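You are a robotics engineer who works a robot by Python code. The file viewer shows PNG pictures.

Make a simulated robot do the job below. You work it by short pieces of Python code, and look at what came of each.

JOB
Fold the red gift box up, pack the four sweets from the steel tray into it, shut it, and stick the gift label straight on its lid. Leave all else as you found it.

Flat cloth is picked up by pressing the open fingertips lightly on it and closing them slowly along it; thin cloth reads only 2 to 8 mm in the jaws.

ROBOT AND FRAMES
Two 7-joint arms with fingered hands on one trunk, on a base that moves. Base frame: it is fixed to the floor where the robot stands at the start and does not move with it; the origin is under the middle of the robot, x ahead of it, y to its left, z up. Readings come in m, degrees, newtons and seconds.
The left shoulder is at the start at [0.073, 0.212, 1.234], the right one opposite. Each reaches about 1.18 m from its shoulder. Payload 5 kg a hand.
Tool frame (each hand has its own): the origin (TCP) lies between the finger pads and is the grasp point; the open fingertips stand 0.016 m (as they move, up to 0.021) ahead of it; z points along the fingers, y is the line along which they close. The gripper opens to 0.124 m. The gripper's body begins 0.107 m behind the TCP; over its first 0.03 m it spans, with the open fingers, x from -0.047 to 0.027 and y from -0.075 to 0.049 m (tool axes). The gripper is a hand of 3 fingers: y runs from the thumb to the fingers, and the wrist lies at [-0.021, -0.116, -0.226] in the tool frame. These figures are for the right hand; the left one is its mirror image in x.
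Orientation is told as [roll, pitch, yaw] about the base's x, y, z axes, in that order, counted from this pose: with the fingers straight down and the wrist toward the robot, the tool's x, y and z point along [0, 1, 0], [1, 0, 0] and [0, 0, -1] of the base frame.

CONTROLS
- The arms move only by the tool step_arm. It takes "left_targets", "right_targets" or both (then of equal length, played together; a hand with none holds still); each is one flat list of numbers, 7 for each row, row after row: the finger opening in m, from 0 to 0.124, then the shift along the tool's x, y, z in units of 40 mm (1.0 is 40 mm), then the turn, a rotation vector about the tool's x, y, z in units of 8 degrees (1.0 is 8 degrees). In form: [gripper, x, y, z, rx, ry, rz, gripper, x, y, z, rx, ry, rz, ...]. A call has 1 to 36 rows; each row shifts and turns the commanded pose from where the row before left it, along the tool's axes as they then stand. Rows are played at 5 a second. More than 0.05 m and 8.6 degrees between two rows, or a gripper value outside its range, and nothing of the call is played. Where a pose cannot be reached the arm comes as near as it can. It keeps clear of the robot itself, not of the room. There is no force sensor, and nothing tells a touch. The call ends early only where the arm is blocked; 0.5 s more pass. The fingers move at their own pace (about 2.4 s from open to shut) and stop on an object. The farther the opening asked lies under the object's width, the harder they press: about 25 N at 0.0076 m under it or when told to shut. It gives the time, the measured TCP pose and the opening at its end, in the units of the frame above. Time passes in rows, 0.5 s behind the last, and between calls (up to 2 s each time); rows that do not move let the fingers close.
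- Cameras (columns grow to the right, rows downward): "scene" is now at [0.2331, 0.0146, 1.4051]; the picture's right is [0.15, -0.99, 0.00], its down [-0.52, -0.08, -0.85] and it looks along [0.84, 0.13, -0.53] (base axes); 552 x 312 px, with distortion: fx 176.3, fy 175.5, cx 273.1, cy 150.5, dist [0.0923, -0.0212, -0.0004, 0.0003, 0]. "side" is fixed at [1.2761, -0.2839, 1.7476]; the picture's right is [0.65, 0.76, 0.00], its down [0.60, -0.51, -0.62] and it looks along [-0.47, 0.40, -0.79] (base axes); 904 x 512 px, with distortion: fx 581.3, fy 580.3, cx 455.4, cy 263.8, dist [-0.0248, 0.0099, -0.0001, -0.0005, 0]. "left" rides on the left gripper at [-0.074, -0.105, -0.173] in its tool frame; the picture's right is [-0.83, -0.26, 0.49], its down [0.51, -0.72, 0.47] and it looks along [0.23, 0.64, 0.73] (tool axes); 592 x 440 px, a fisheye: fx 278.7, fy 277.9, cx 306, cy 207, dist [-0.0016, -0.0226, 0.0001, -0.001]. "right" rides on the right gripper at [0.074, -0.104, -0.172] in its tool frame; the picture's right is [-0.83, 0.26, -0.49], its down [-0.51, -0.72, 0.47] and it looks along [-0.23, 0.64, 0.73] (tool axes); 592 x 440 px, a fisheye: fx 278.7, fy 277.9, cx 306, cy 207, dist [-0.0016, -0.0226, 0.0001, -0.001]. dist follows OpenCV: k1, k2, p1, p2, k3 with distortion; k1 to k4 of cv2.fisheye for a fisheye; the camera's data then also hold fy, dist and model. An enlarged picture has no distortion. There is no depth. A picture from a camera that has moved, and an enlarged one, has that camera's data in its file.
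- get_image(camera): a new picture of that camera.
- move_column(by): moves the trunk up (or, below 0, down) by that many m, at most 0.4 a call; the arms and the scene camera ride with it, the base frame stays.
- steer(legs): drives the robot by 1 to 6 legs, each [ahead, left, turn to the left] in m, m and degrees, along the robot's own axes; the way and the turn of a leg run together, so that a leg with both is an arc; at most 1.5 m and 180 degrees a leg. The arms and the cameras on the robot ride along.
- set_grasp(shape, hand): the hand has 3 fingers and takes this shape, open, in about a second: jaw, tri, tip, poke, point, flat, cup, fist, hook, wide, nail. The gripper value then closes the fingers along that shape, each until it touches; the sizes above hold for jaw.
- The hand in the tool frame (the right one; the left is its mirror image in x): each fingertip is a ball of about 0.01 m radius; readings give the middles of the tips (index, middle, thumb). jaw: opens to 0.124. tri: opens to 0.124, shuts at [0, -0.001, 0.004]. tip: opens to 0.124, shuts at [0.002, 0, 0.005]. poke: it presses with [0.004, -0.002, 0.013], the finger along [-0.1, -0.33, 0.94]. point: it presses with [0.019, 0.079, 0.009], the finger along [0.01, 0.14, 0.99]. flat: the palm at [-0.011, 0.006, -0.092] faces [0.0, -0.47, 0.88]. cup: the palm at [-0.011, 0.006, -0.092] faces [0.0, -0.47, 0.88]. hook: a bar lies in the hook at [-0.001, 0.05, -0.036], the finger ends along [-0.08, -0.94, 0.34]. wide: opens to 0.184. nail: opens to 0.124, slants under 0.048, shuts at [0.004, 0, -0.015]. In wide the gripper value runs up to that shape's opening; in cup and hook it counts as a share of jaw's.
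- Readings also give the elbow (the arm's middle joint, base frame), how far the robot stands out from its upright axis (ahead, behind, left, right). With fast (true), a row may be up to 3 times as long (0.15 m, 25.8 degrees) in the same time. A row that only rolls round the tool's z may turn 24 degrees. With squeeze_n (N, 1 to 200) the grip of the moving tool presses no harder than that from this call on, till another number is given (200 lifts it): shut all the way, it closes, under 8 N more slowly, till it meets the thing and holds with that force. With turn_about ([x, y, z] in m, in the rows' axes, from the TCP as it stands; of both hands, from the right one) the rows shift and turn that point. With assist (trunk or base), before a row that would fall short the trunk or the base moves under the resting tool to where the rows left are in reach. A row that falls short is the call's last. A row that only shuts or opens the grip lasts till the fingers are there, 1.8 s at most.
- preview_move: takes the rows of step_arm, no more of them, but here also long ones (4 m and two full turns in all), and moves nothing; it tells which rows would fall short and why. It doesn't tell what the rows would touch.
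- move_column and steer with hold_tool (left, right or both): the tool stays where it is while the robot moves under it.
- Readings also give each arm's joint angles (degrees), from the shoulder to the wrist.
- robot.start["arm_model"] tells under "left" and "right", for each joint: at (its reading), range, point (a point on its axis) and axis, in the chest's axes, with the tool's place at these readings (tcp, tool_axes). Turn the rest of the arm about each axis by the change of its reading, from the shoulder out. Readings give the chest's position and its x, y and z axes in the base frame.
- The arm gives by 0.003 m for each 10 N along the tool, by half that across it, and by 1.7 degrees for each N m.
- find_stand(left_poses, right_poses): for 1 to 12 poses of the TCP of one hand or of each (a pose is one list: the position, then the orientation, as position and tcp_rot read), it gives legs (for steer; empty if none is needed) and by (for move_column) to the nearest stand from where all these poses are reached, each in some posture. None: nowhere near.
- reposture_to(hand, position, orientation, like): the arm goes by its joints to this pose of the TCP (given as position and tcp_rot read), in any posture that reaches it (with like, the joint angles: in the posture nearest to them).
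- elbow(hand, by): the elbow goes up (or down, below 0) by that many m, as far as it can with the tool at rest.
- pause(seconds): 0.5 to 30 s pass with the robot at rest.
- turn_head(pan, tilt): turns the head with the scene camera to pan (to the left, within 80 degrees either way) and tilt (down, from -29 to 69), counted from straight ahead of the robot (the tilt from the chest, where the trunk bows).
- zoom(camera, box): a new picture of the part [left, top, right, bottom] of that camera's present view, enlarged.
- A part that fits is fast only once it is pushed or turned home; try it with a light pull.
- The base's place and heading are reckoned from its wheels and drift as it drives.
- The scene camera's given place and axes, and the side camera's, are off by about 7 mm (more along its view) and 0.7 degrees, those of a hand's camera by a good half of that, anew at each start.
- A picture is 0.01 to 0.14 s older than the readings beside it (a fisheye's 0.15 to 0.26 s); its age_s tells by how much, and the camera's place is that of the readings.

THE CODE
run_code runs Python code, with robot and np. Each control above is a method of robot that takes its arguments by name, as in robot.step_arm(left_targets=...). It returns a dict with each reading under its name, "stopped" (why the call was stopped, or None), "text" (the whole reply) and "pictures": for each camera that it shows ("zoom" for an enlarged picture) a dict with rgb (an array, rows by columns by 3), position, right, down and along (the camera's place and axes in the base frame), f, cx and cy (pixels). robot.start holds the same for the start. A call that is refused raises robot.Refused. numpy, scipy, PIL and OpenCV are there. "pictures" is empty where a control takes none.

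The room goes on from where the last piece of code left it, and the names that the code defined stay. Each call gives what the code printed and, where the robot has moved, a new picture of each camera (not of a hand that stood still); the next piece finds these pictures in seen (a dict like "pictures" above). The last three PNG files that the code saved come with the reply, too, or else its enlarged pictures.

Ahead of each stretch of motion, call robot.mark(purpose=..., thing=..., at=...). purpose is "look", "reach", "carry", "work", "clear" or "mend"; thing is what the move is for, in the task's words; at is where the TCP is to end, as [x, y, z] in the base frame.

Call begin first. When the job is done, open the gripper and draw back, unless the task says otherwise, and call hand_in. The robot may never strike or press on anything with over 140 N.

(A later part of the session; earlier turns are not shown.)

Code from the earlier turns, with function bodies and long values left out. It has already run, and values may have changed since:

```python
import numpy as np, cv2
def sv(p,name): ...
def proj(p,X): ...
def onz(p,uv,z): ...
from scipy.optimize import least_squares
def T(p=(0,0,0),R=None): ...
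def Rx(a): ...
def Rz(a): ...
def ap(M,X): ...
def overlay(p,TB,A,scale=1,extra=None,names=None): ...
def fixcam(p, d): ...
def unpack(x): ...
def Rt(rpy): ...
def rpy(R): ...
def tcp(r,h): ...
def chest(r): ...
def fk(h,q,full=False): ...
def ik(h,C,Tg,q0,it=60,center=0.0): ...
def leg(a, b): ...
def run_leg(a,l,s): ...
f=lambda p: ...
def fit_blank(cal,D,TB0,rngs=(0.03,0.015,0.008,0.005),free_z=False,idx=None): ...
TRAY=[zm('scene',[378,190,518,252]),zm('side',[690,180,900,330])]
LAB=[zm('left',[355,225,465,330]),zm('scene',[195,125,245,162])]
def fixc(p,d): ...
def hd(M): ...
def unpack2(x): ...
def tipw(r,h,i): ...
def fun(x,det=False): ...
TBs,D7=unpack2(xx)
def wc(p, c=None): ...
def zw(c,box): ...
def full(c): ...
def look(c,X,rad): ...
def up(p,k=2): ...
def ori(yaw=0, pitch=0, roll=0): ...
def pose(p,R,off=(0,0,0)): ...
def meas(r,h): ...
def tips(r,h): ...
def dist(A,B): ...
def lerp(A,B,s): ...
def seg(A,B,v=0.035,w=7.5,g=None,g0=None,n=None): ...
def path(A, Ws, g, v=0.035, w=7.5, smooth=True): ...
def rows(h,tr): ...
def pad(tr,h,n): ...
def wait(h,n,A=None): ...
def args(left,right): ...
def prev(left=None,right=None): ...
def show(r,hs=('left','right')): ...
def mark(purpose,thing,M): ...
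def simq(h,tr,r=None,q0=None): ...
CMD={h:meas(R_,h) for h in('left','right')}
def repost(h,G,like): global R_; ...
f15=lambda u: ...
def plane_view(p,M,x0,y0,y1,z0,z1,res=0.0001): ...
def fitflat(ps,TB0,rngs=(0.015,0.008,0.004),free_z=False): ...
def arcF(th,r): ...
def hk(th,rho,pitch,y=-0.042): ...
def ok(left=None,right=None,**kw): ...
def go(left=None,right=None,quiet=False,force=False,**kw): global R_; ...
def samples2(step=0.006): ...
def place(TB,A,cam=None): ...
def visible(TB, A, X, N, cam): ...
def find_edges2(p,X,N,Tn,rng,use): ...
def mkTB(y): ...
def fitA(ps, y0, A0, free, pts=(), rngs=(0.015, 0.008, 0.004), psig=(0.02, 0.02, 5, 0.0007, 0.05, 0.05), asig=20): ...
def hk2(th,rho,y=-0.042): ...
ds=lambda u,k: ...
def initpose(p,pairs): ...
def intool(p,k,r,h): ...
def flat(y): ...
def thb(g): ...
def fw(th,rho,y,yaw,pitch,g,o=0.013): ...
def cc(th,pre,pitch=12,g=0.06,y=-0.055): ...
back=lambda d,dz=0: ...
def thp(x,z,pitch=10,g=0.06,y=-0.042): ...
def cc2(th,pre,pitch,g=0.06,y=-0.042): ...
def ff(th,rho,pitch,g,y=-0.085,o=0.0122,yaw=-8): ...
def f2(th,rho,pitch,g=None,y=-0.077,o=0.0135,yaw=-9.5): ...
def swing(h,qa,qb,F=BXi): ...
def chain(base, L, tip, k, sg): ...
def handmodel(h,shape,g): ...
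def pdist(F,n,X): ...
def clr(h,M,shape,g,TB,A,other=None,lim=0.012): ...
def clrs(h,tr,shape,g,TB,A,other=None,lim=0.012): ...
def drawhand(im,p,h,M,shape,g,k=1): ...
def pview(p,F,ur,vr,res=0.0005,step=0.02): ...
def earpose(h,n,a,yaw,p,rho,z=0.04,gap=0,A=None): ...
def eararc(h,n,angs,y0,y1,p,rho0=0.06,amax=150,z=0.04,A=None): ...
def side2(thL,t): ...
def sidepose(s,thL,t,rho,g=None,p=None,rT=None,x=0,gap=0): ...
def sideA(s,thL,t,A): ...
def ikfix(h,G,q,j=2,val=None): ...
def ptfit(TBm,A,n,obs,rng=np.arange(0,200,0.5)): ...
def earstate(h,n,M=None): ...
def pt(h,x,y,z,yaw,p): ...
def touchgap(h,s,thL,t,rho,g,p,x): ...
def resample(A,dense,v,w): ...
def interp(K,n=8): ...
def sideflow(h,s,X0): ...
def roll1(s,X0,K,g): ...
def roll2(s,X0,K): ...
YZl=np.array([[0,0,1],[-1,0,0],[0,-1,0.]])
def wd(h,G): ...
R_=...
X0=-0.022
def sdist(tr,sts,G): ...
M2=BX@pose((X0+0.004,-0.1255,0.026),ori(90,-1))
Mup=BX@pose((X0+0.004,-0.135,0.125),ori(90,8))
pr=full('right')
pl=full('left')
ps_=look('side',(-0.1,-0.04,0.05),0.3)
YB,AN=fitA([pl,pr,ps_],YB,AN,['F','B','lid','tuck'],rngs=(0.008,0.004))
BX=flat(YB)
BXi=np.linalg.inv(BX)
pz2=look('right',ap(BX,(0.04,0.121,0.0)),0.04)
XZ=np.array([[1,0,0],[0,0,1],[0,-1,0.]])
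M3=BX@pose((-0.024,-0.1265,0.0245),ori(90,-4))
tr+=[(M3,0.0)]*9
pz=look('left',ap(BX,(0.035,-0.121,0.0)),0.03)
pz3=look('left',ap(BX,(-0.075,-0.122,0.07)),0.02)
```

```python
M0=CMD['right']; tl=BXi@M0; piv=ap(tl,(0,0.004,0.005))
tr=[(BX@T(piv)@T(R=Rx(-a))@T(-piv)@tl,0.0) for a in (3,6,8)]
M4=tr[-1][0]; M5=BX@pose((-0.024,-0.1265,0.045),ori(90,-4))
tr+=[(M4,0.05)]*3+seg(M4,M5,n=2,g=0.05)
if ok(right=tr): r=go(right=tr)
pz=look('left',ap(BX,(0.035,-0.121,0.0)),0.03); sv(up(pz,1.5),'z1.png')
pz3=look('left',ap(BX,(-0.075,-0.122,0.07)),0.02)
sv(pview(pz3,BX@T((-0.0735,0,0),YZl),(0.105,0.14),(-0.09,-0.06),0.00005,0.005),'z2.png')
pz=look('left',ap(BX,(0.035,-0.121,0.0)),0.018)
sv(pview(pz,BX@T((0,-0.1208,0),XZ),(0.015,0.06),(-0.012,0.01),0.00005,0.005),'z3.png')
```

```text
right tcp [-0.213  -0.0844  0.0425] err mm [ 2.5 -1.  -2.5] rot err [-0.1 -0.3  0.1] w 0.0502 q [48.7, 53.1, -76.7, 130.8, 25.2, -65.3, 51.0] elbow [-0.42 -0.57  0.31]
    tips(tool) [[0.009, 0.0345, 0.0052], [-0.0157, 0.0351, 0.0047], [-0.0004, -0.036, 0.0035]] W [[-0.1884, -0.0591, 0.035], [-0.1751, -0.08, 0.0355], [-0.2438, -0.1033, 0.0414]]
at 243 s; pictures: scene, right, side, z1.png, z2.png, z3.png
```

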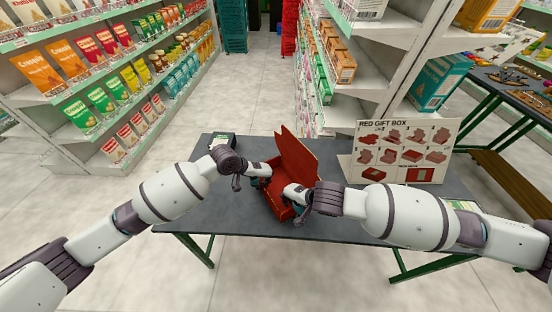

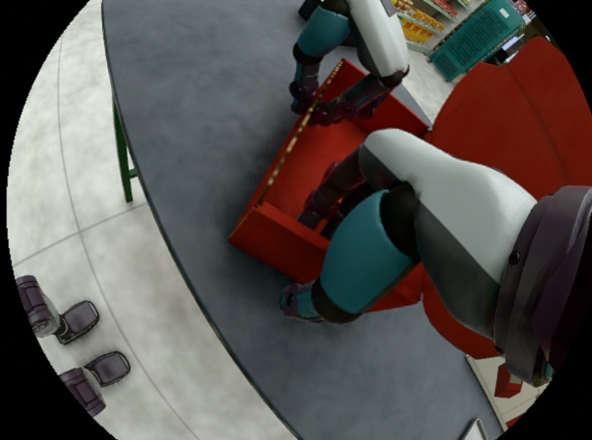

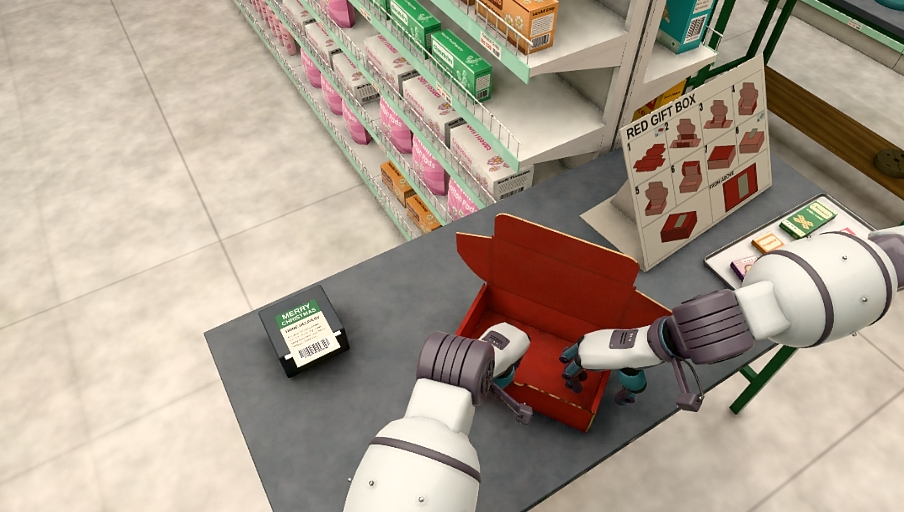

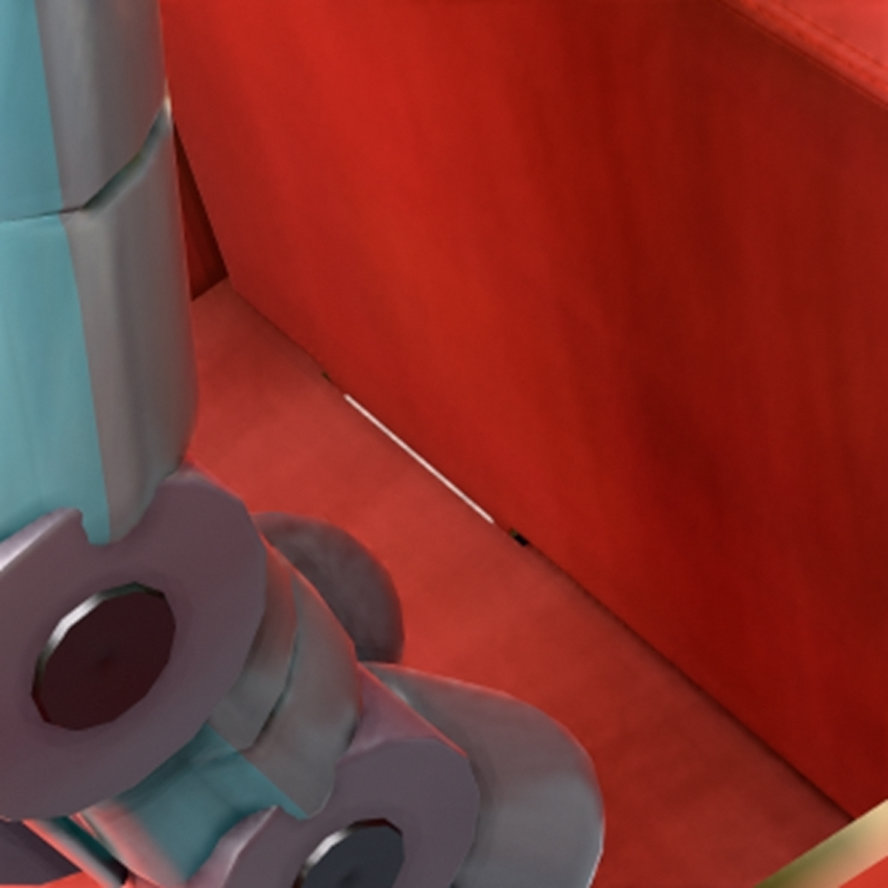

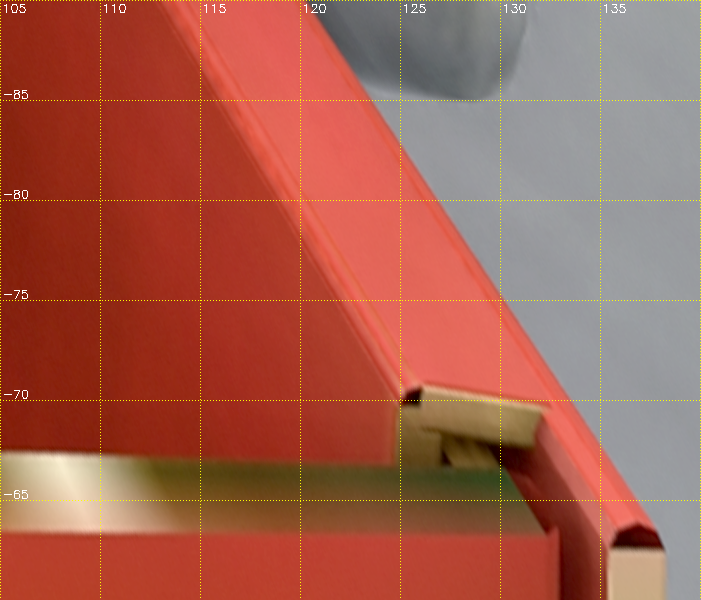

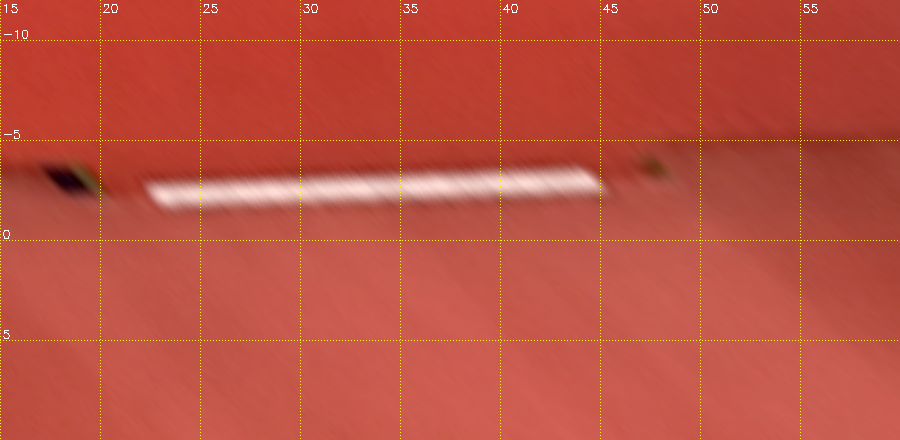

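```python
print([(t['cam'],t['rgb'].shape,np.round(t['position'],3)) for t in TRAY])
sv(up(TRAY[0],2 if TRAY[0]['cam']=='scene' else 1.4),'z1.png'); sv(up(TRAY[1],2 if TRAY[1]['cam']=='scene' else 1.4),'z2.png')
print([(t['cam'],t['rgb'].shape,np.round(t['position'],3)) for t in LAB])
```

```text
[('scene', (315, 552, 3), array([1.402, 0.03 , 1.529])), ('side', (513, 904, 3), array([ 1.276, -0.284,  1.748]))]
[('left', (592, 592, 3), array([ 0.847, -0.136,  1.307])), ('scene', (315, 552, 3), array([1.402, 0.03 , 1.529]))]
at 243 s; pictures: z1.png, z2.png
```

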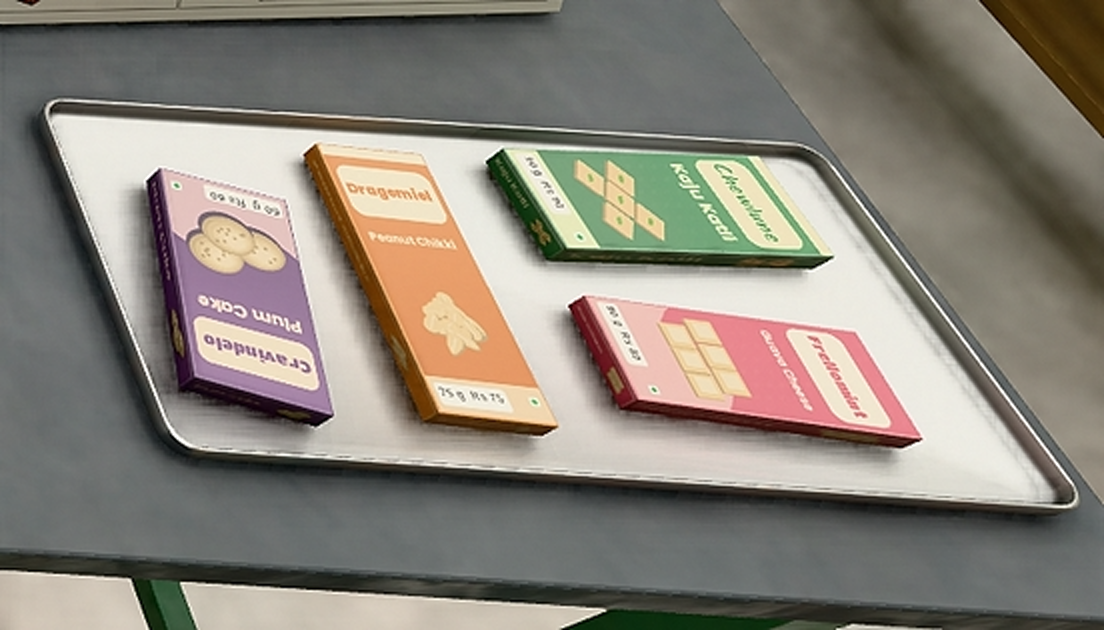

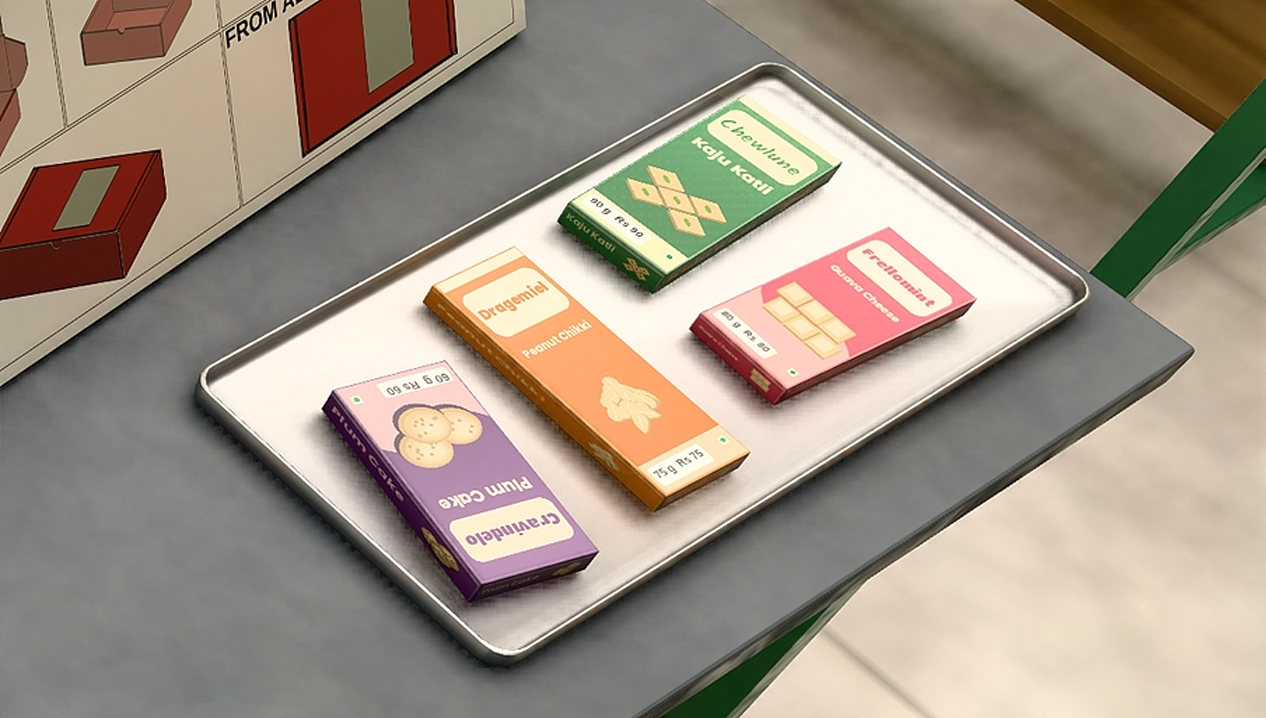

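```python
pt_=wc(TRAY[1],'side')
SWP={'purple':([(334,390),(443,361),(599,549),(479,586)],{0:(323,409),3:(471,600),2:(589,566)}),
'orange':([(433,286),(514,247),(749,452),(665,497)],{0:(423,301),3:(655,511),2:(743,466)}),
'green':([(569,204),(742,96),(842,162),(666,276)],{0:(558,222),3:(652,293)}),
'pink':([(700,314),(889,227),(975,299),(785,390)],{0:(689,329),3:(774,403),2:(964,315)})}
def cub(x,z0=-0.001):
    a,b=x[3]/2,x[4]/2; c=np.array([[a,b],[a,-b],[-a,-b],[-a,b]]); F=flat(x)
    return ap(F,np.c_[c,np.full(4,z0+x[5])]),ap(F,np.c_[c,np.full(4,z0)])
SW={}
for n,(top,bot) in SWP.items():
    X=onz(pt_,[ds(u,1.4) for u in top],0.014); d=(X[0]+X[1]-X[2]-X[3])/2
    x0=[*X.mean(0)[:2],np.degrees(np.arctan2(d[1],d[0])),np.linalg.norm(d),np.linalg.norm(X[0]-X[1]),0.015]
    def f(x):
        t,b=cub(x); return np.r_[(proj(pt_,t)-[ds(u,1.4) for u in top]).ravel(),(proj(pt_,b[list(bot)])-[ds(u,1.4) for u in bot.values()]).ravel()]
    s=least_squares(f,x0,x_scale=[.01,.01,5,.01,.01,.01]); SW[n]=s.x; print(n,np.round(s.x,4),round(float(abs(s.fun).max()),1))
print('tray',np.round(onz(pt_,[ds(u,1.4) for u in [(185,372),(768,55),(1102,288),(508,668)]],0.01),3).tolist())
print(len(D7),D7)
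```

```text
purple [ -0.2045  -0.5301 -16.4721   0.1041   0.0562   0.0109] 1.9
orange [-0.1986 -0.6217 -6.1123  0.1298  0.0504  0.0091] 2.0
green [-0.1612 -0.7547 -0.8509  0.0509  0.1255  0.012 ] 1.1
pink [-0.2383 -0.7414 -7.9206  0.0468  0.1156  0.0099] 0.8
tray [[-0.104, -0.474, 0.01], [-0.127, -0.852, 0.01], [-0.297, -0.846, 0.01], [-0.278, -0.464, 0.01]]
4 {'side': array([-0.0069,  0.    , -0.0015, -0.0021,  0.0004, -0.0022, -0.0013]), 'scene': array([-0.0033, -0.003 ,  0.0052, -0.0287,  0.0208, -0.0013, -0.0042]), 'left': array([-0.0024,  0.0003,  0.0047,  0.0046,  0.0005, -0.0011, -0.0022]), 'right': array([ 0.0015,  0.0022, -0.0084, -0.0031,  0.0037, -0.0055, -0.001 ])}
at 243 s; pictures: none, as the robot has not moved
```

```python
AN={**AN,'F':88}
pr=full('right'); pl=full('left'); ps_=look('side',(-0.1,-0.04,0.05),0.3)
YB,AN=fitA([pl,pr,ps_],YB,AN,['F','B','lid','tuck'],rngs=(0.008,0.004)); BX=flat(YB); BXi=np.linalg.inv(BX); TB=mkTB(YB)
B3=flat((-0.06,0.04,0))
keys=[pose((-0.25,-0.25,0.125),ori(45,0)),pose((-0.2045,-0.53,0.09),ori(74,0)),pose((-0.2045,-0.53,0.015),ori(74,0)),pose((-0.2,-0.62,0.015),ori(84,0)),pose((-0.12,-0.25,0.13),ori(85,0)),B3@pose((0,0.042,0.11),ori(90,0)),B3@pose((0,-0.042,0.015),ori(90,0)),pose((-0.238,-0.741,0.015),ori(-8,0)),pose((-0.16,-0.755,0.015),ori(0,0))]
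for j3 in (-60,-80,-100):
    q=np.array(R_['right_joint angles']); print('j3',j3)
    for G in keys:
        q,el,e=ikfix('right',G,q,2,j3); print('  ',np.round(q),np.round(el,2),round(e,4))
for roll in (0,8,14):
  for y in (0.042,-0.042):
    for z in (0.015,0.06,0.11):
        print(roll,y,z,clr('right',B3@pose((0.004,y,z),ori(90,0,-roll)),'jaw',0.062,B3,AN,None,0.008))
```

```text
pose [ -0.0966  -0.0384 -59.9674   0.0012   0.0058  -0.0081] n [177, 120, 150] med 0.56 {'F': (88.2, 0.8), 'B': (83.5, 0.7), 'lid': (13.4, 1.1), 'tuck': (-0.4, 0.9)}
j3 -60
   [ 38.  83. -60. 137.  51. -39.  19.] [-0.57 -0.68  0.48] 0.0
   [ 39.  90. -60.  99. 128. -51. -87.] [-0.6  -0.69  0.53] 0.0
   [ 34.  84. -60.  94. 127. -48. -92.] [-0.58 -0.69  0.49] 0.0
   [  38.   81.  -60.   79.  130.  -64. -108.] [-0.57 -0.68  0.47] 0.0
   [ 54.  65. -60. 110.  99. -60. -52.] [-0.46 -0.63  0.41] 0.0
   [ 57.  26. -60.  97.  74. -70. -33.] [-0.29 -0.39  0.27] 0.0
   [ 50.  32. -60.  93.  77. -64. -45.] [-0.34 -0.44  0.25] 0.0
   [ 15.  98. -60.  94.  -1.  -2. 102.] [-0.62 -0.69  0.59] 0.0
   [ 27.  90. -60.  83. -63.  14. 152.] [-0.6  -0.69  0.53] 0.0
j3 -80
   [ 57.  84. -80. 137.  50. -37.  21.] [-0.56 -0.68  0.5 ] 0.0
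   [ 59.  90. -80.  99. 128. -51. -87.] [-0.6  -0.69  0.53] 0.0
   [ 52.  85. -80.  94. 130. -46. -93.] [-0.57 -0.69  0.5 ] 0.0
   [  54.   82.  -80.   79.  134.  -62. -110.] [-0.56 -0.68  0.49] 0.0
   [ 70.  68. -80. 110. 104. -53. -54.] [-0.44 -0.64  0.46] 0.0
   [ 71.  31. -80.  97.  84. -55. -30.] [-0.25 -0.42  0.36] 0.0
   [ 64.  37. -80.  93.  87. -51. -43.] [-0.3  -0.47  0.33] 0.0
   [ 38.  97. -80.  94.  53.  -4.  45.] [-0.64 -0.69  0.58] 0.0
   [ 47.  90. -80.  83. 118. -13. -28.] [-0.6  -0.69  0.53] 0.0
j3 -100
   [  76.   84. -100.  137.   48.  -35.   24.] [-0.55 -0.68  0.51] 0.0
   [  79.   90. -100.   99.  128.  -51.  -87.] [-0.6  -0.69  0.53] 0.0
   [  71.   85. -100.   94.  133.  -45.  -95.] [-0.57 -0.69  0.51] 0.0
   [  71.   82. -100.   79.  138.  -60. -112.] [-0.54 -0.68  0.5 ] 0.0
   [  86.   68. -100.  110.  110.  -46.  -57.] [-0.43 -0.64  0.5 ] 0.0
   [  86.   31. -100.   97.   96.  -42.  -30.] [-0.22 -0.42  0.45] 0.0
   [  78.   37. -100.   93.   98.  -39.  -44.] [-0.26 -0.47  0.41] 0.0
   [  61.   97. -100.   94.   66.   -7.   29.] [-0.66 -0.69  0.56] 0.0
   [  67.   90. -100.   83.  118.  -13.  -28.] [-0.6  -0.69  0.53] 0.0
0 0.042 0.015 {'base/indextip': 0, 'base/middletip': 0, 'base/thumbtip': 1, 'lid/wrist': -10, 'tuck/wrist': -16, 'table/indextip': 2, 'table/middletip': 2, 'table/thumbtip': 3}
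0 0.042 0.06 {'lid/wrist': 0, 'tuck/wrist': -21}
0 0.042 0.11 {'tuck/wrist': -12}
0 -0.042 0.015 {'base/indextip': 0, 'base/middletip': 0, 'base/thumbtip': 1, 'lid/wrist': -2, 'DR/wrist': -5, 'tuck/wrist': 0, 'table/indextip': 2, 'table/middletip': 2, 'table/thumbtip': 3}
0 -0.042 0.06 {'lid/wrist': 0, 'DR/wrist': 3, 'tuck/wrist': -4}
0 -0.042 0.11 {'tuck/wrist': -7}
8 0.042 0.015 {'base/indextip': -1, 'base/middletip': 2, 'base/thumbtip': 1, 'table/indextip': 1, 'table/middletip': 4, 'table/thumbtip': 3}
8 0.042 0.06 {}
8 0.042 0.11 {}
8 -0.042 0.015 {'base/indextip': -1, 'base/middletip': 2, 'base/thumbtip': 1, 'table/indextip': 1, 'table/middletip': 4, 'table/thumbtip': 3}
8 -0.042 0.06 {}
8 -0.042 0.11 {}
14 0.042 0.015 {'base/indextip': -2, 'base/middletip': 4, 'base/thumbtip': 1, 'table/indextip': 0, 'table/middletip': 6, 'table/thumbtip': 3}
14 0.042 0.06 {}
14 0.042 0.11 {}
14 -0.042 0.015 {'base/indextip': -2, 'base/middletip': 4, 'base/thumbtip': 1, 'table/indextip': 0, 'table/middletip': 6, 'table/thumbtip': 3}
14 -0.042 0.06 {}
14 -0.042 0.11 {}
at 243 s; pictures: 753_zoom.png
```

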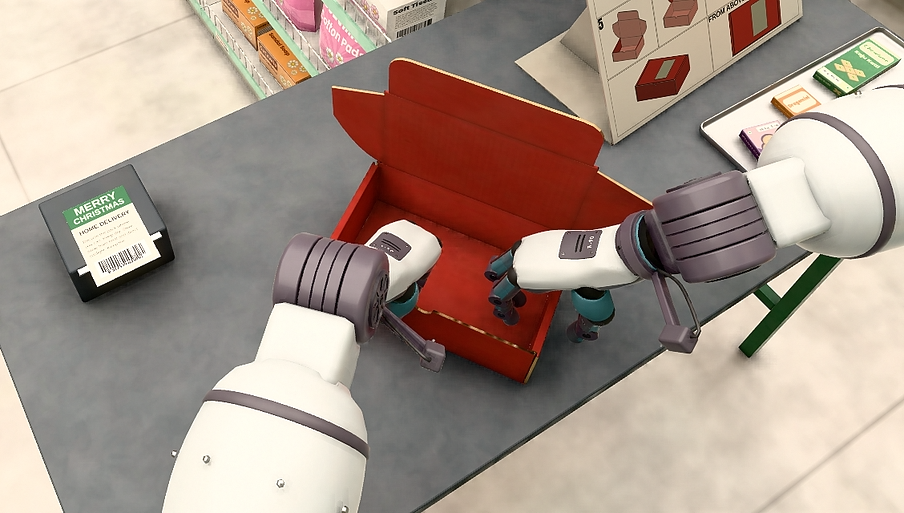

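```python
def gpose(x,yaw,z,off=-0.010,roll=-5):
    R=ori(yaw,0,roll); c=np.array([x[0],x[1],z])-Rz(yaw)@np.array([0,off,0]); return T(c,R)
Ppre=gpose(SW['purple'],73.5,0.085)
Mr=CMD['right']
trR=path(Mr,[BX@pose((-0.024,-0.13,0.115),ori(90,8)),pose((-0.285,-0.22,0.115),ori(45,18)),pose((-0.25,-0.42,0.11),ori(65,8)),Ppre],0.075,v=0.035)
Hn=BXi@T((0,0,0.008))@CMD['left']; print(np.round(Hn[:3,3],4))
End=B3@Hn; End=T(End[:3,3],Rz(10)@End[:3,:3]); Bend=End@np.linalg.inv(Hn)
n=15; ss=[(1-np.cos(np.pi*(i+1)/n))/2*0.5+0.5*(i+1)/n for i in range(n)]
trL=[(BX@Hn,None)]*4+[(lerp(BX,Bend,s)@Hn,None) for s in ss]
a=args(trL,trR)
for i,((Ml,_),(Mr_,_)) in enumerate(zip(a['left'],a['right'])):
    o=clr('right',Mr_,'jaw',0.075,Ml@np.linalg.inv(Hn),AN,('left',Ml,'jaw',0.003),0.015)
    if o: print(i,o)
if ok(trL,trR): mark('reach','sweets (purple carton); the left hand turns the box',Ppre); r=go(trL,trR)
pl=full('left'); ps_=look('side',(-0.05,0.04,0.05),0.3)
y_,A_=fitA([pl,ps_],np.r_[-0.06,0.04,1,0,0,0],AN,['F','B','lid','tuck'],rngs=(0.02,0.012,0.006,0.004))
sv(overlay(ps_,mkTB(y_),A_,1),'z1.png')
```

```text
[-0.0787  0.0255  0.046 ]
4 {'DR/middle': 15}
left tcp [-0.1359  0.0667  0.0466] err mm [2.8 1.2 0.6] rot err [-0.1 -0.1  0.1] w 0.0 q [20.4, 24.6, -40.8, 123.4, -1.8, -91.6, 51.5] elbow [-0.53  0.39  0.12]
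    tips(tool) [[-0.0046, 0.0067, 0.0051], [0.0147, 0.0099, 0.0039], [0.0009, -0.0099, 0.0027]] W [[-0.1287, 0.0629, 0.0415], [-0.1279, 0.0825, 0.0427], [-0.1459, 0.0663, 0.0438]]
right tcp [-0.2139 -0.5259  0.0832] err mm [ 0.2  1.3 -1.8] rot err [-0.  -0.1 -0. ] w 0.0743 q [38.1, 92.6, -62.8, 103.6, 129.4, -42.4, -91.5] elbow [-0.61 -0.7   0.55]
    tips(tool) [[0.009, 0.047, 0.0047], [-0.0155, 0.047, 0.005], [0.0004, -0.0479, 0.0049]] W [[-0.2088, -0.4784, 0.0777], [-0.1854, -0.4854, 0.0796], [-0.2275, -0.5719, 0.0782]]
pose [-0.0583  0.0408  3.9289 -0.      0.0086 -0.0235] n [111, 242] med 0.53 {'F': (90.0, 0.8), 'B': (86.6, 0.6), 'lid': (7.9, 1.0), 'tuck': (2.6, 0.9)}
at 249 s; pictures: scene, right, left, side, z1.png
```

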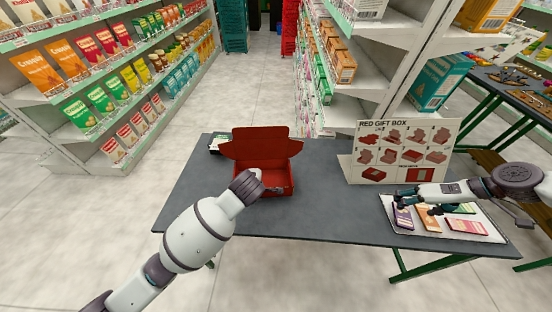

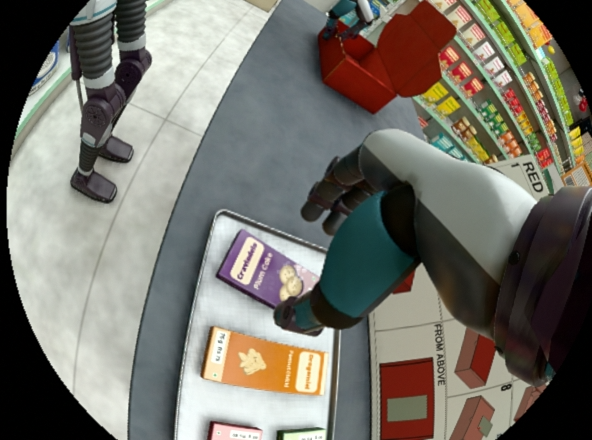

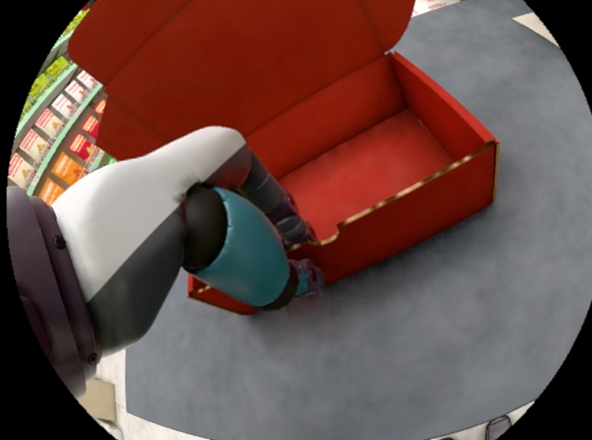

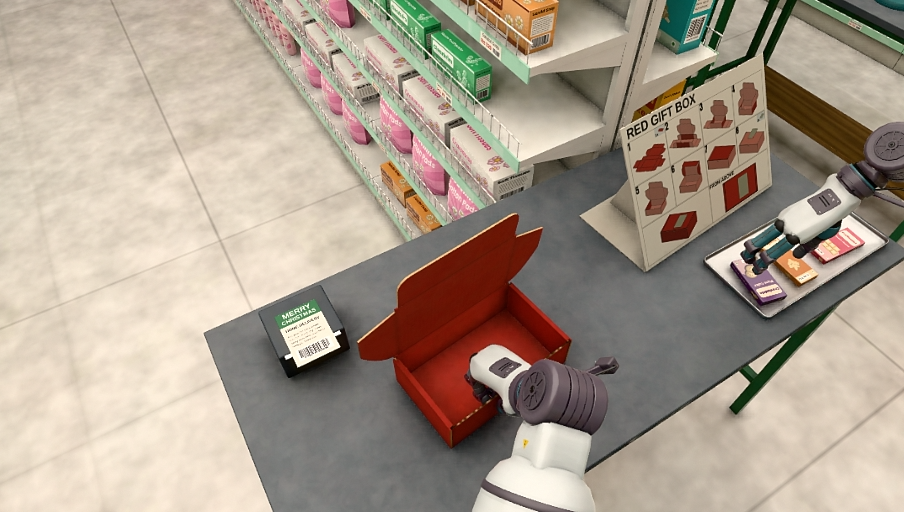

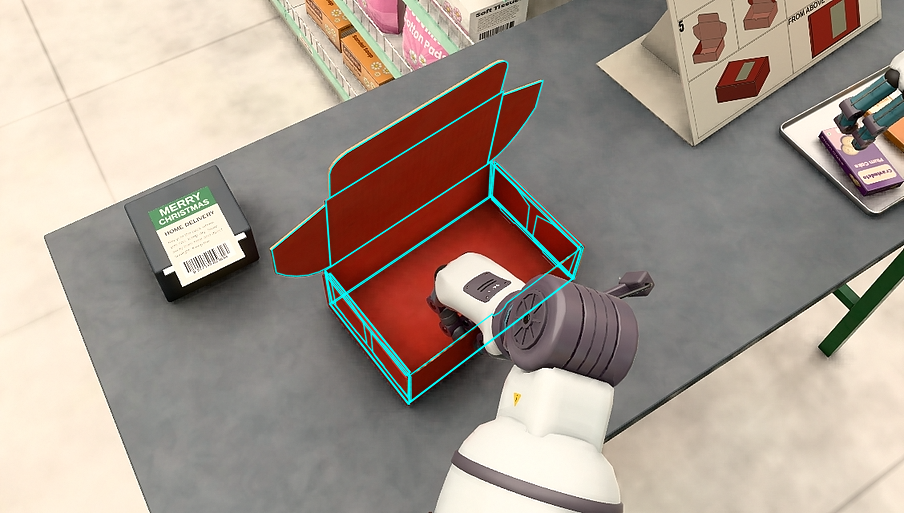

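```python
YB,AN=y_,A_; BX=flat(YB); BXi=np.linalg.inv(BX); TB=mkTB(YB)
def drawcubs(p,k,S=None,z0=-0.001):
    im=up(p,k)
    for n,x in (S or SW).items():
        t,b=cub(x,z0)
        for q in (t,b):
            if ((q-p['position'])@p['along']).min()>0.02:
                q=np.concatenate([np.linspace(a,b_,6) for a,b_ in zip(q,np.roll(q,-1,0))])
                cv2.polylines(im,[np.round(((proj(p,q)+0.5)*k-0.5)*16).astype(np.int32)],True,(0,255,255),1,cv2.LINE_AA,4)
    return im
pP=look('right',(-0.2,-0.57,0),0.13); sv(drawcubs(pP,2),'z1.png')
pS=look('scene',(-0.2,-0.6,0),0.09); sv(drawcubs(pS,2),'z2.png')
pC=look('right',(-0.02,-0.66,0.05),0.1); sv(up(pC,1.5),'z3.png')
```

```text
at 249 s; pictures: z1.png, z2.png, z3.png
```

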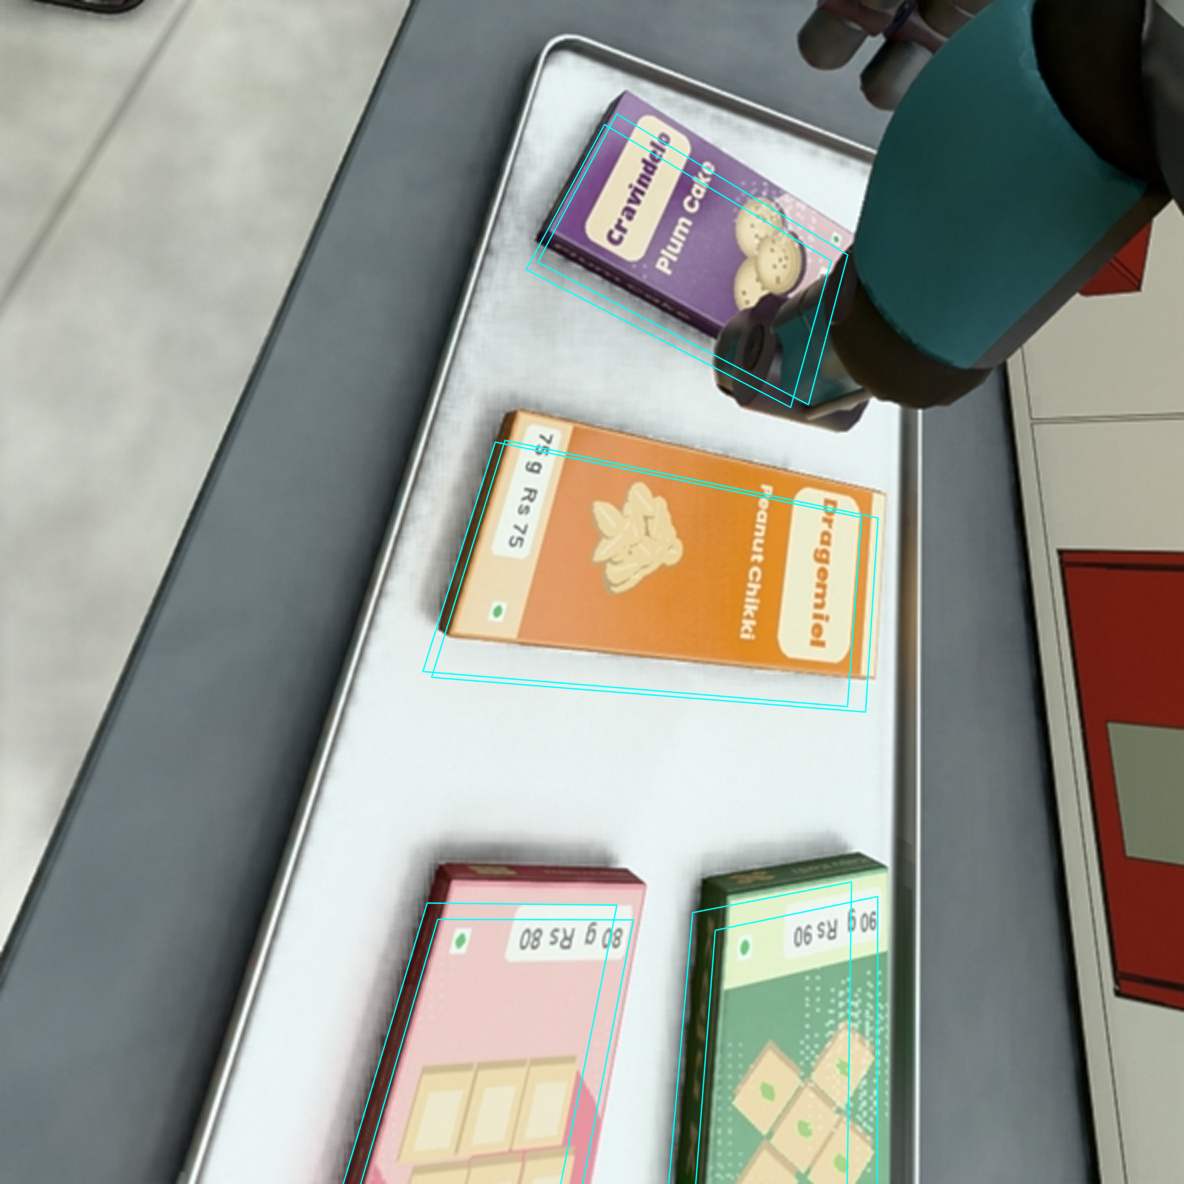

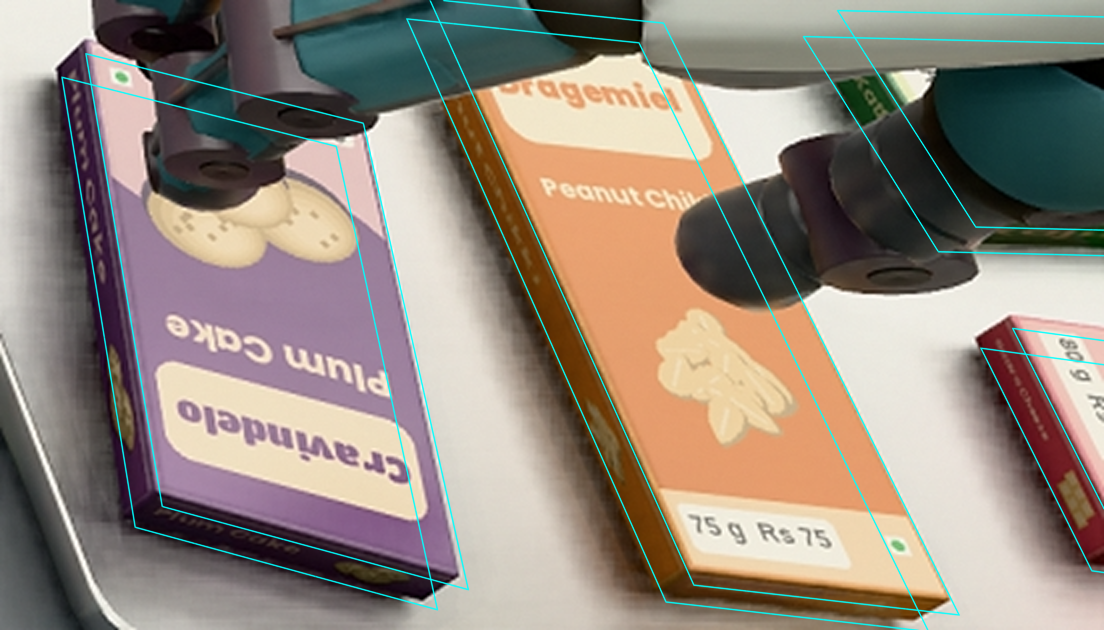

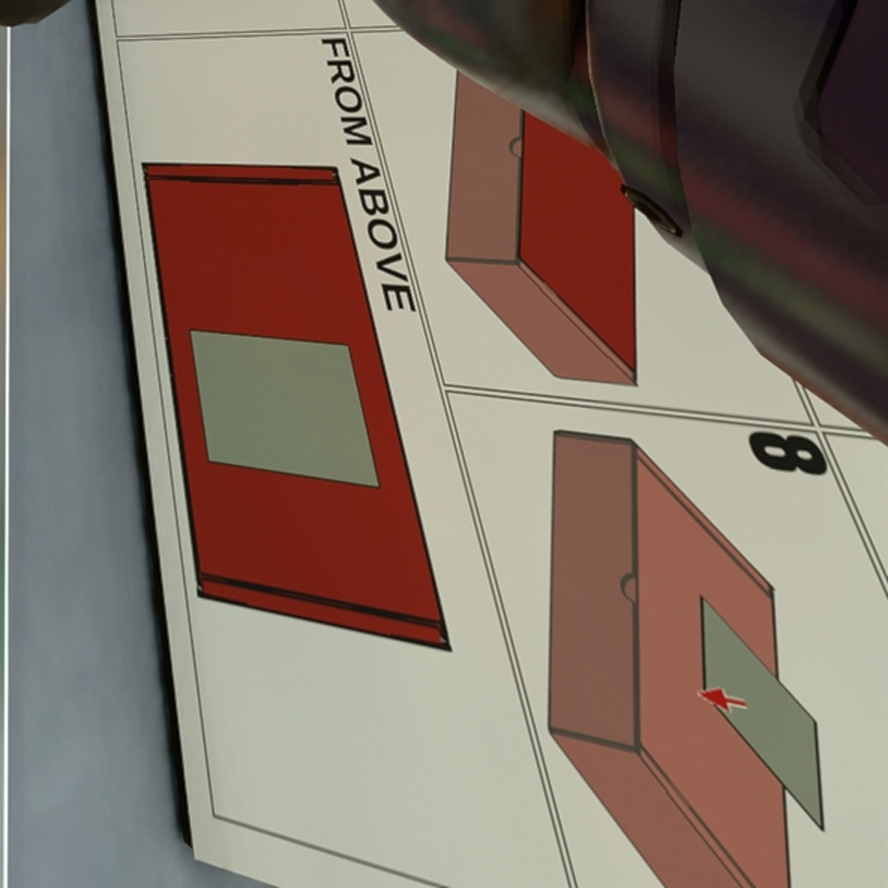

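```python
OB={'purple':({3:(626,91),2:(549,228)},{2:(535,240)}),
'orange':({3:(517,409),2:(450,636),1:(875,679),0:(886,492)},{3:(505,413),2:(439,630)}),
'pink':({3:(452,880),0:(645,882)},{3:(440,864),0:(628,868)}),
'green':({3:(727,897),0:(887,868)},{3:(702,879),0:(860,853)})}
names=list(SW)
def fit_sw(extra):
    def f(v):
        z0=v[24]; ps=fixcam(pt_,v[25:31]); out=[]
        for i,n in enumerate(names):
            t,b=cub(v[6*i:6*i+6],z0); top,bot=SWP[n]
            out+=[(proj(ps,t)-[ds(u,1.4) for u in top]).ravel(),(proj(ps,b[list(bot)])-[ds(u,1.4) for u in bot.values()]).ravel()]
            for p,k,O in extra:
                if n in O:
                    for q,o in ((t,O[n][0]),(b,O[n][1])):
                        if o: out.append((proj(p,q[list(o)])-[ds(u,k) for u in o.values()]).ravel())
        return np.concatenate(out+[[(z0+0.001)/0.002],v[25:28]/0.01,v[28:31]/0.01])
    s=least_squares(f,np.r_[np.concatenate([SW[n] for n in names]),-0.001,np.zeros(6)],x_scale=np.r_[[.01,.01,5,.01,.01,.01]*4,[0.01]*7])
    print('z0',s.x[24],'cam',s.x[25:],'res',np.abs(s.fun).max(),np.sqrt(np.mean(s.fun**2)))
    S={n:s.x[6*i:6*i+6] for i,n in enumerate(names)}
    for n in S: print(n,np.round(S[n],4))
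    return S,s.x[24]
SW,ZT=fit_sw([(pP,2,OB)])
# the card's plan view: outline of the box and of the label
H_=cv2.getPerspectiveTransform(np.float32([(143,163),(198,597),(451,651),(339,168)]),np.float32([(-0.0784,0.1294),(-0.0784,-0.1294),(0.0784,-0.1294),(0.0784,0.1294)]))
print(np.round(cv2.perspectiveTransform(np.float32([[(190,331),(208,461),(380,488),(349,346)]]),H_)[0],4))
```

```text
z0 0.001327031897939055 cam [-0.0084  0.0059 -0.0088  0.0048 -0.0006  0.0011] res 2.9419283705773296 0.7110067604775736
purple [ -0.2036  -0.522  -16.8184   0.1048   0.0558   0.0115]
orange [-0.1975 -0.614  -6.1365  0.1302  0.0498  0.0098]
green [-0.16   -0.7487 -0.948   0.0512  0.1258  0.0122]
pink [-0.2374 -0.735  -7.8478  0.0471  0.116   0.0099]
[[-0.058   0.0176]
 [-0.0581 -0.0572]
 [ 0.0572 -0.0575]
 [ 0.057   0.018 ]]
at 249 s; pictures: none, as the robot has not moved
```

```python
GP=gpose(SW['purple'],73.2,0.0185)@T((0,-0.002,0))
trR=path(CMD['right'],[T((0,0,0.03))@GP,GP],0.066,v=0.02)
Ml=CMD['left']; LW=pose((-0.17,0.27,0.13),ori(-20,12))
trL=[(Ml,0.04)]*3+path(Ml,[T((0,0,0.072))@Ml,LW],0.04,v=0.04)
clrs('left',trL[3:],'jaw',0.04,TB,AN,None,0.012)
if ok(trL,trR): mark('reach','sweets (purple carton)',GP); r=go(trL,trR,squeeze_n=12)
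pz=look('right',GP[:3,3],0.07); sv(drawcubs(pz,1.5,z0=ZT),'z1.png')
pz=look('scene',GP[:3,3],0.06); sv(up(pz,2),'z2.png')
```

```text
left tcp [-0.1686  0.2715  0.1274] err mm [ 1.4  1.5 -2.6] rot err [-0.1 -0.1  0.2] w 0.0389 q [0.0, 63.8, -15.3, 134.1, 30.4, -48.2, 33.5] elbow [-0.66  0.63  0.33]
    tips(tool) [[-0.0089, 0.03, 0.0052], [0.0163, 0.0305, 0.0051], [-0.0001, -0.0308, 0.0033]] W [[-0.143, 0.2528, 0.1286], [-0.1341, 0.2764, 0.1287], [-0.1964, 0.2814, 0.1177]]
right tcp [-0.2148 -0.5222  0.0173] err mm [-1.  -1.2 -1.2] rot err [ 0.2 -0.1 -0.2] w 0.0657 q [35.2, 87.7, -64.6, 99.3, 129.6, -38.8, -95.0] elbow [-0.6  -0.69  0.51]
    tips(tool) [[0.0089, 0.0417, 0.005], [-0.0162, 0.0432, 0.0056], [0.0002, -0.0443, 0.0045]] W [[-0.2106, -0.4799, 0.0116], [-0.1863, -0.4858, 0.0132], [-0.2276, -0.5646, 0.0126]]
at 252 s; pictures: scene, right, left, side, z1.png, z2.png
```

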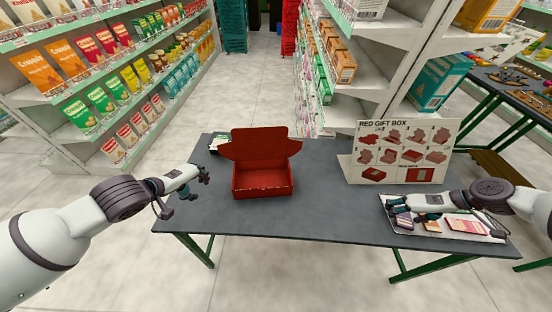

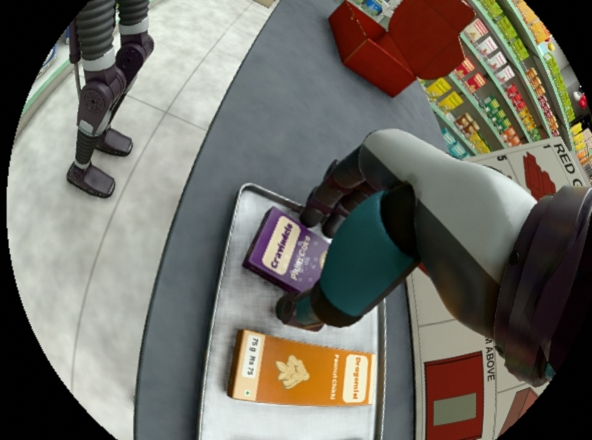

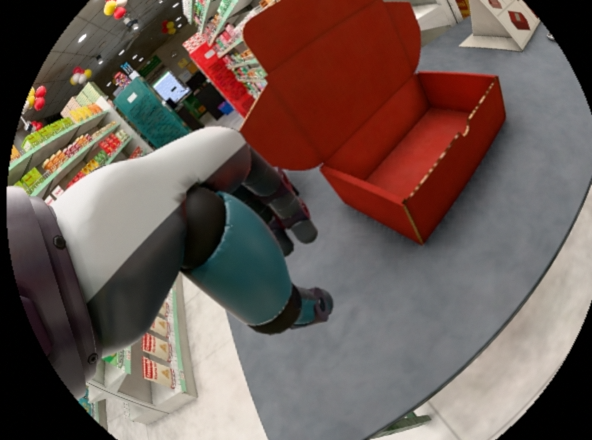

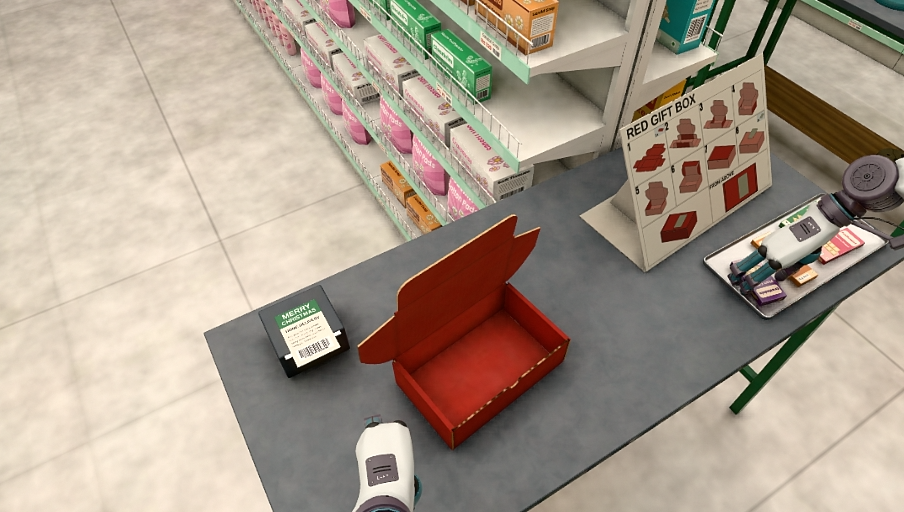

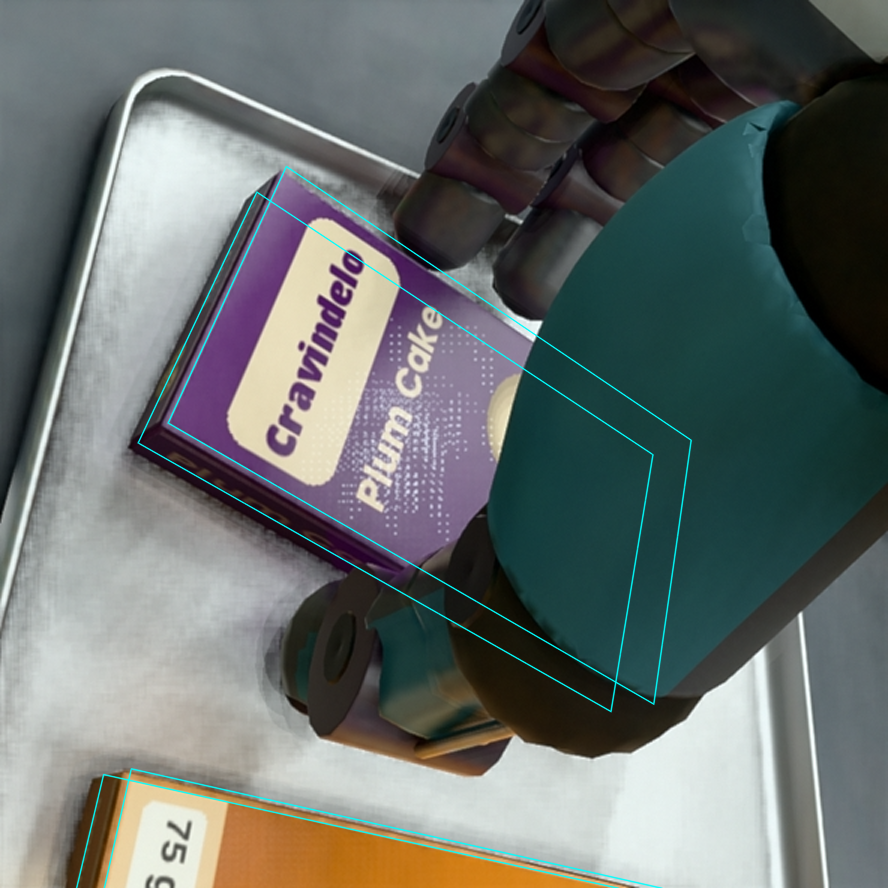

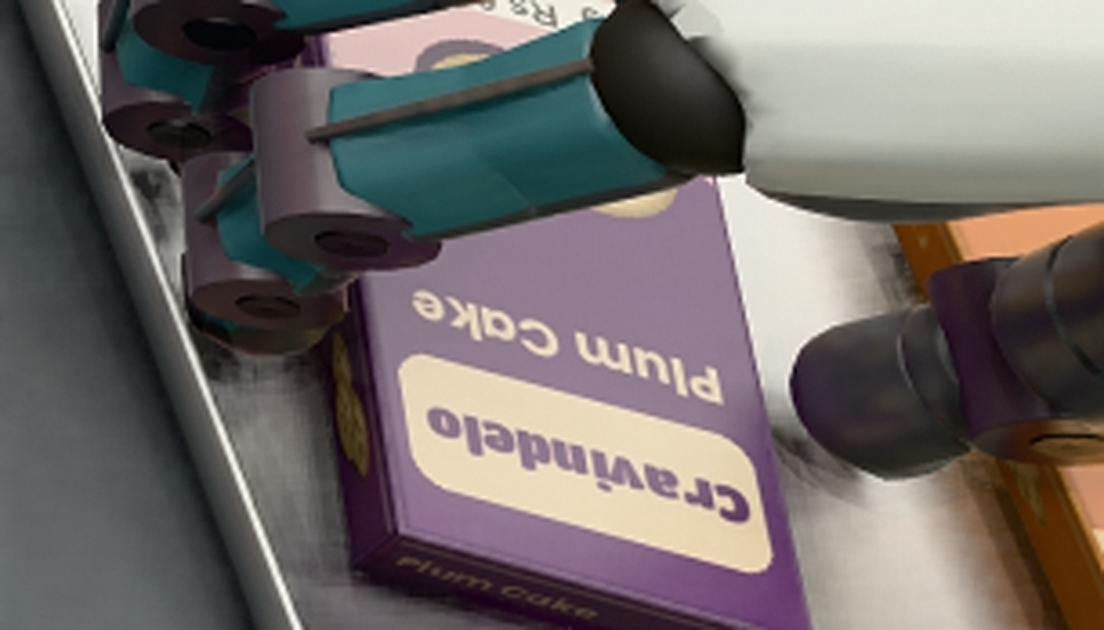

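```python
GP=T((0,0,-0.0008))@GP
r=go(right=[(GP,None),(GP,0.0)],squeeze_n=12)
mark('carry','sweets (purple carton)',BX@pose((0,0.042,0.018),ori(90,0)))
r=go(right=[(T((0,0,0.008))@GP,None),(T((0,0,0.022))@GP,None),(T((0,0,0.045))@GP,None)])
pz=look('right',CMD['right'][:3,3],0.07); sv(up(pz,1.5),'z1.png')
pz2=look('scene',CMD['right'][:3,3],0.08); sv(up(pz2,2),'z2.png')
```

```text
right tcp [-0.2136 -0.5176  0.0176] err mm [ 0.2  3.4 -0.1] rot err [ 0.6 -0.1 -0.1] w 0.0536 q [35.3, 87.5, -64.5, 99.3, 129.7, -38.9, -94.9] elbow [-0.59 -0.69  0.51]
    tips(tool) [[0.0097, 0.0365, 0.0051], [-0.0159, 0.0362, 0.0055], [-0.0001, -0.0394, 0.0039]] W [[-0.2118, -0.48, 0.012], [-0.1874, -0.4877, 0.0138], [-0.2246, -0.5554, 0.0133]]
right tcp [-0.2144 -0.519   0.0623] err mm [-0.7  2.  -0.4] rot err [-0.  -0.1 -0.1] w 0.0499 q [36.4, 91.0, -62.6, 102.9, 128.5, -40.6, -91.3] elbow [-0.61 -0.69  0.54]
    tips(tool) [[0.009, 0.0346, 0.0044], [-0.0157, 0.0338, 0.0051], [0.0002, -0.0383, 0.0045]] W [[-0.2126, -0.4834, 0.0571], [-0.1892, -0.4914, 0.0586], [-0.2254, -0.5557, 0.0578]]
at 254 s; pictures: scene, right, side, z1.png, z2.png
```

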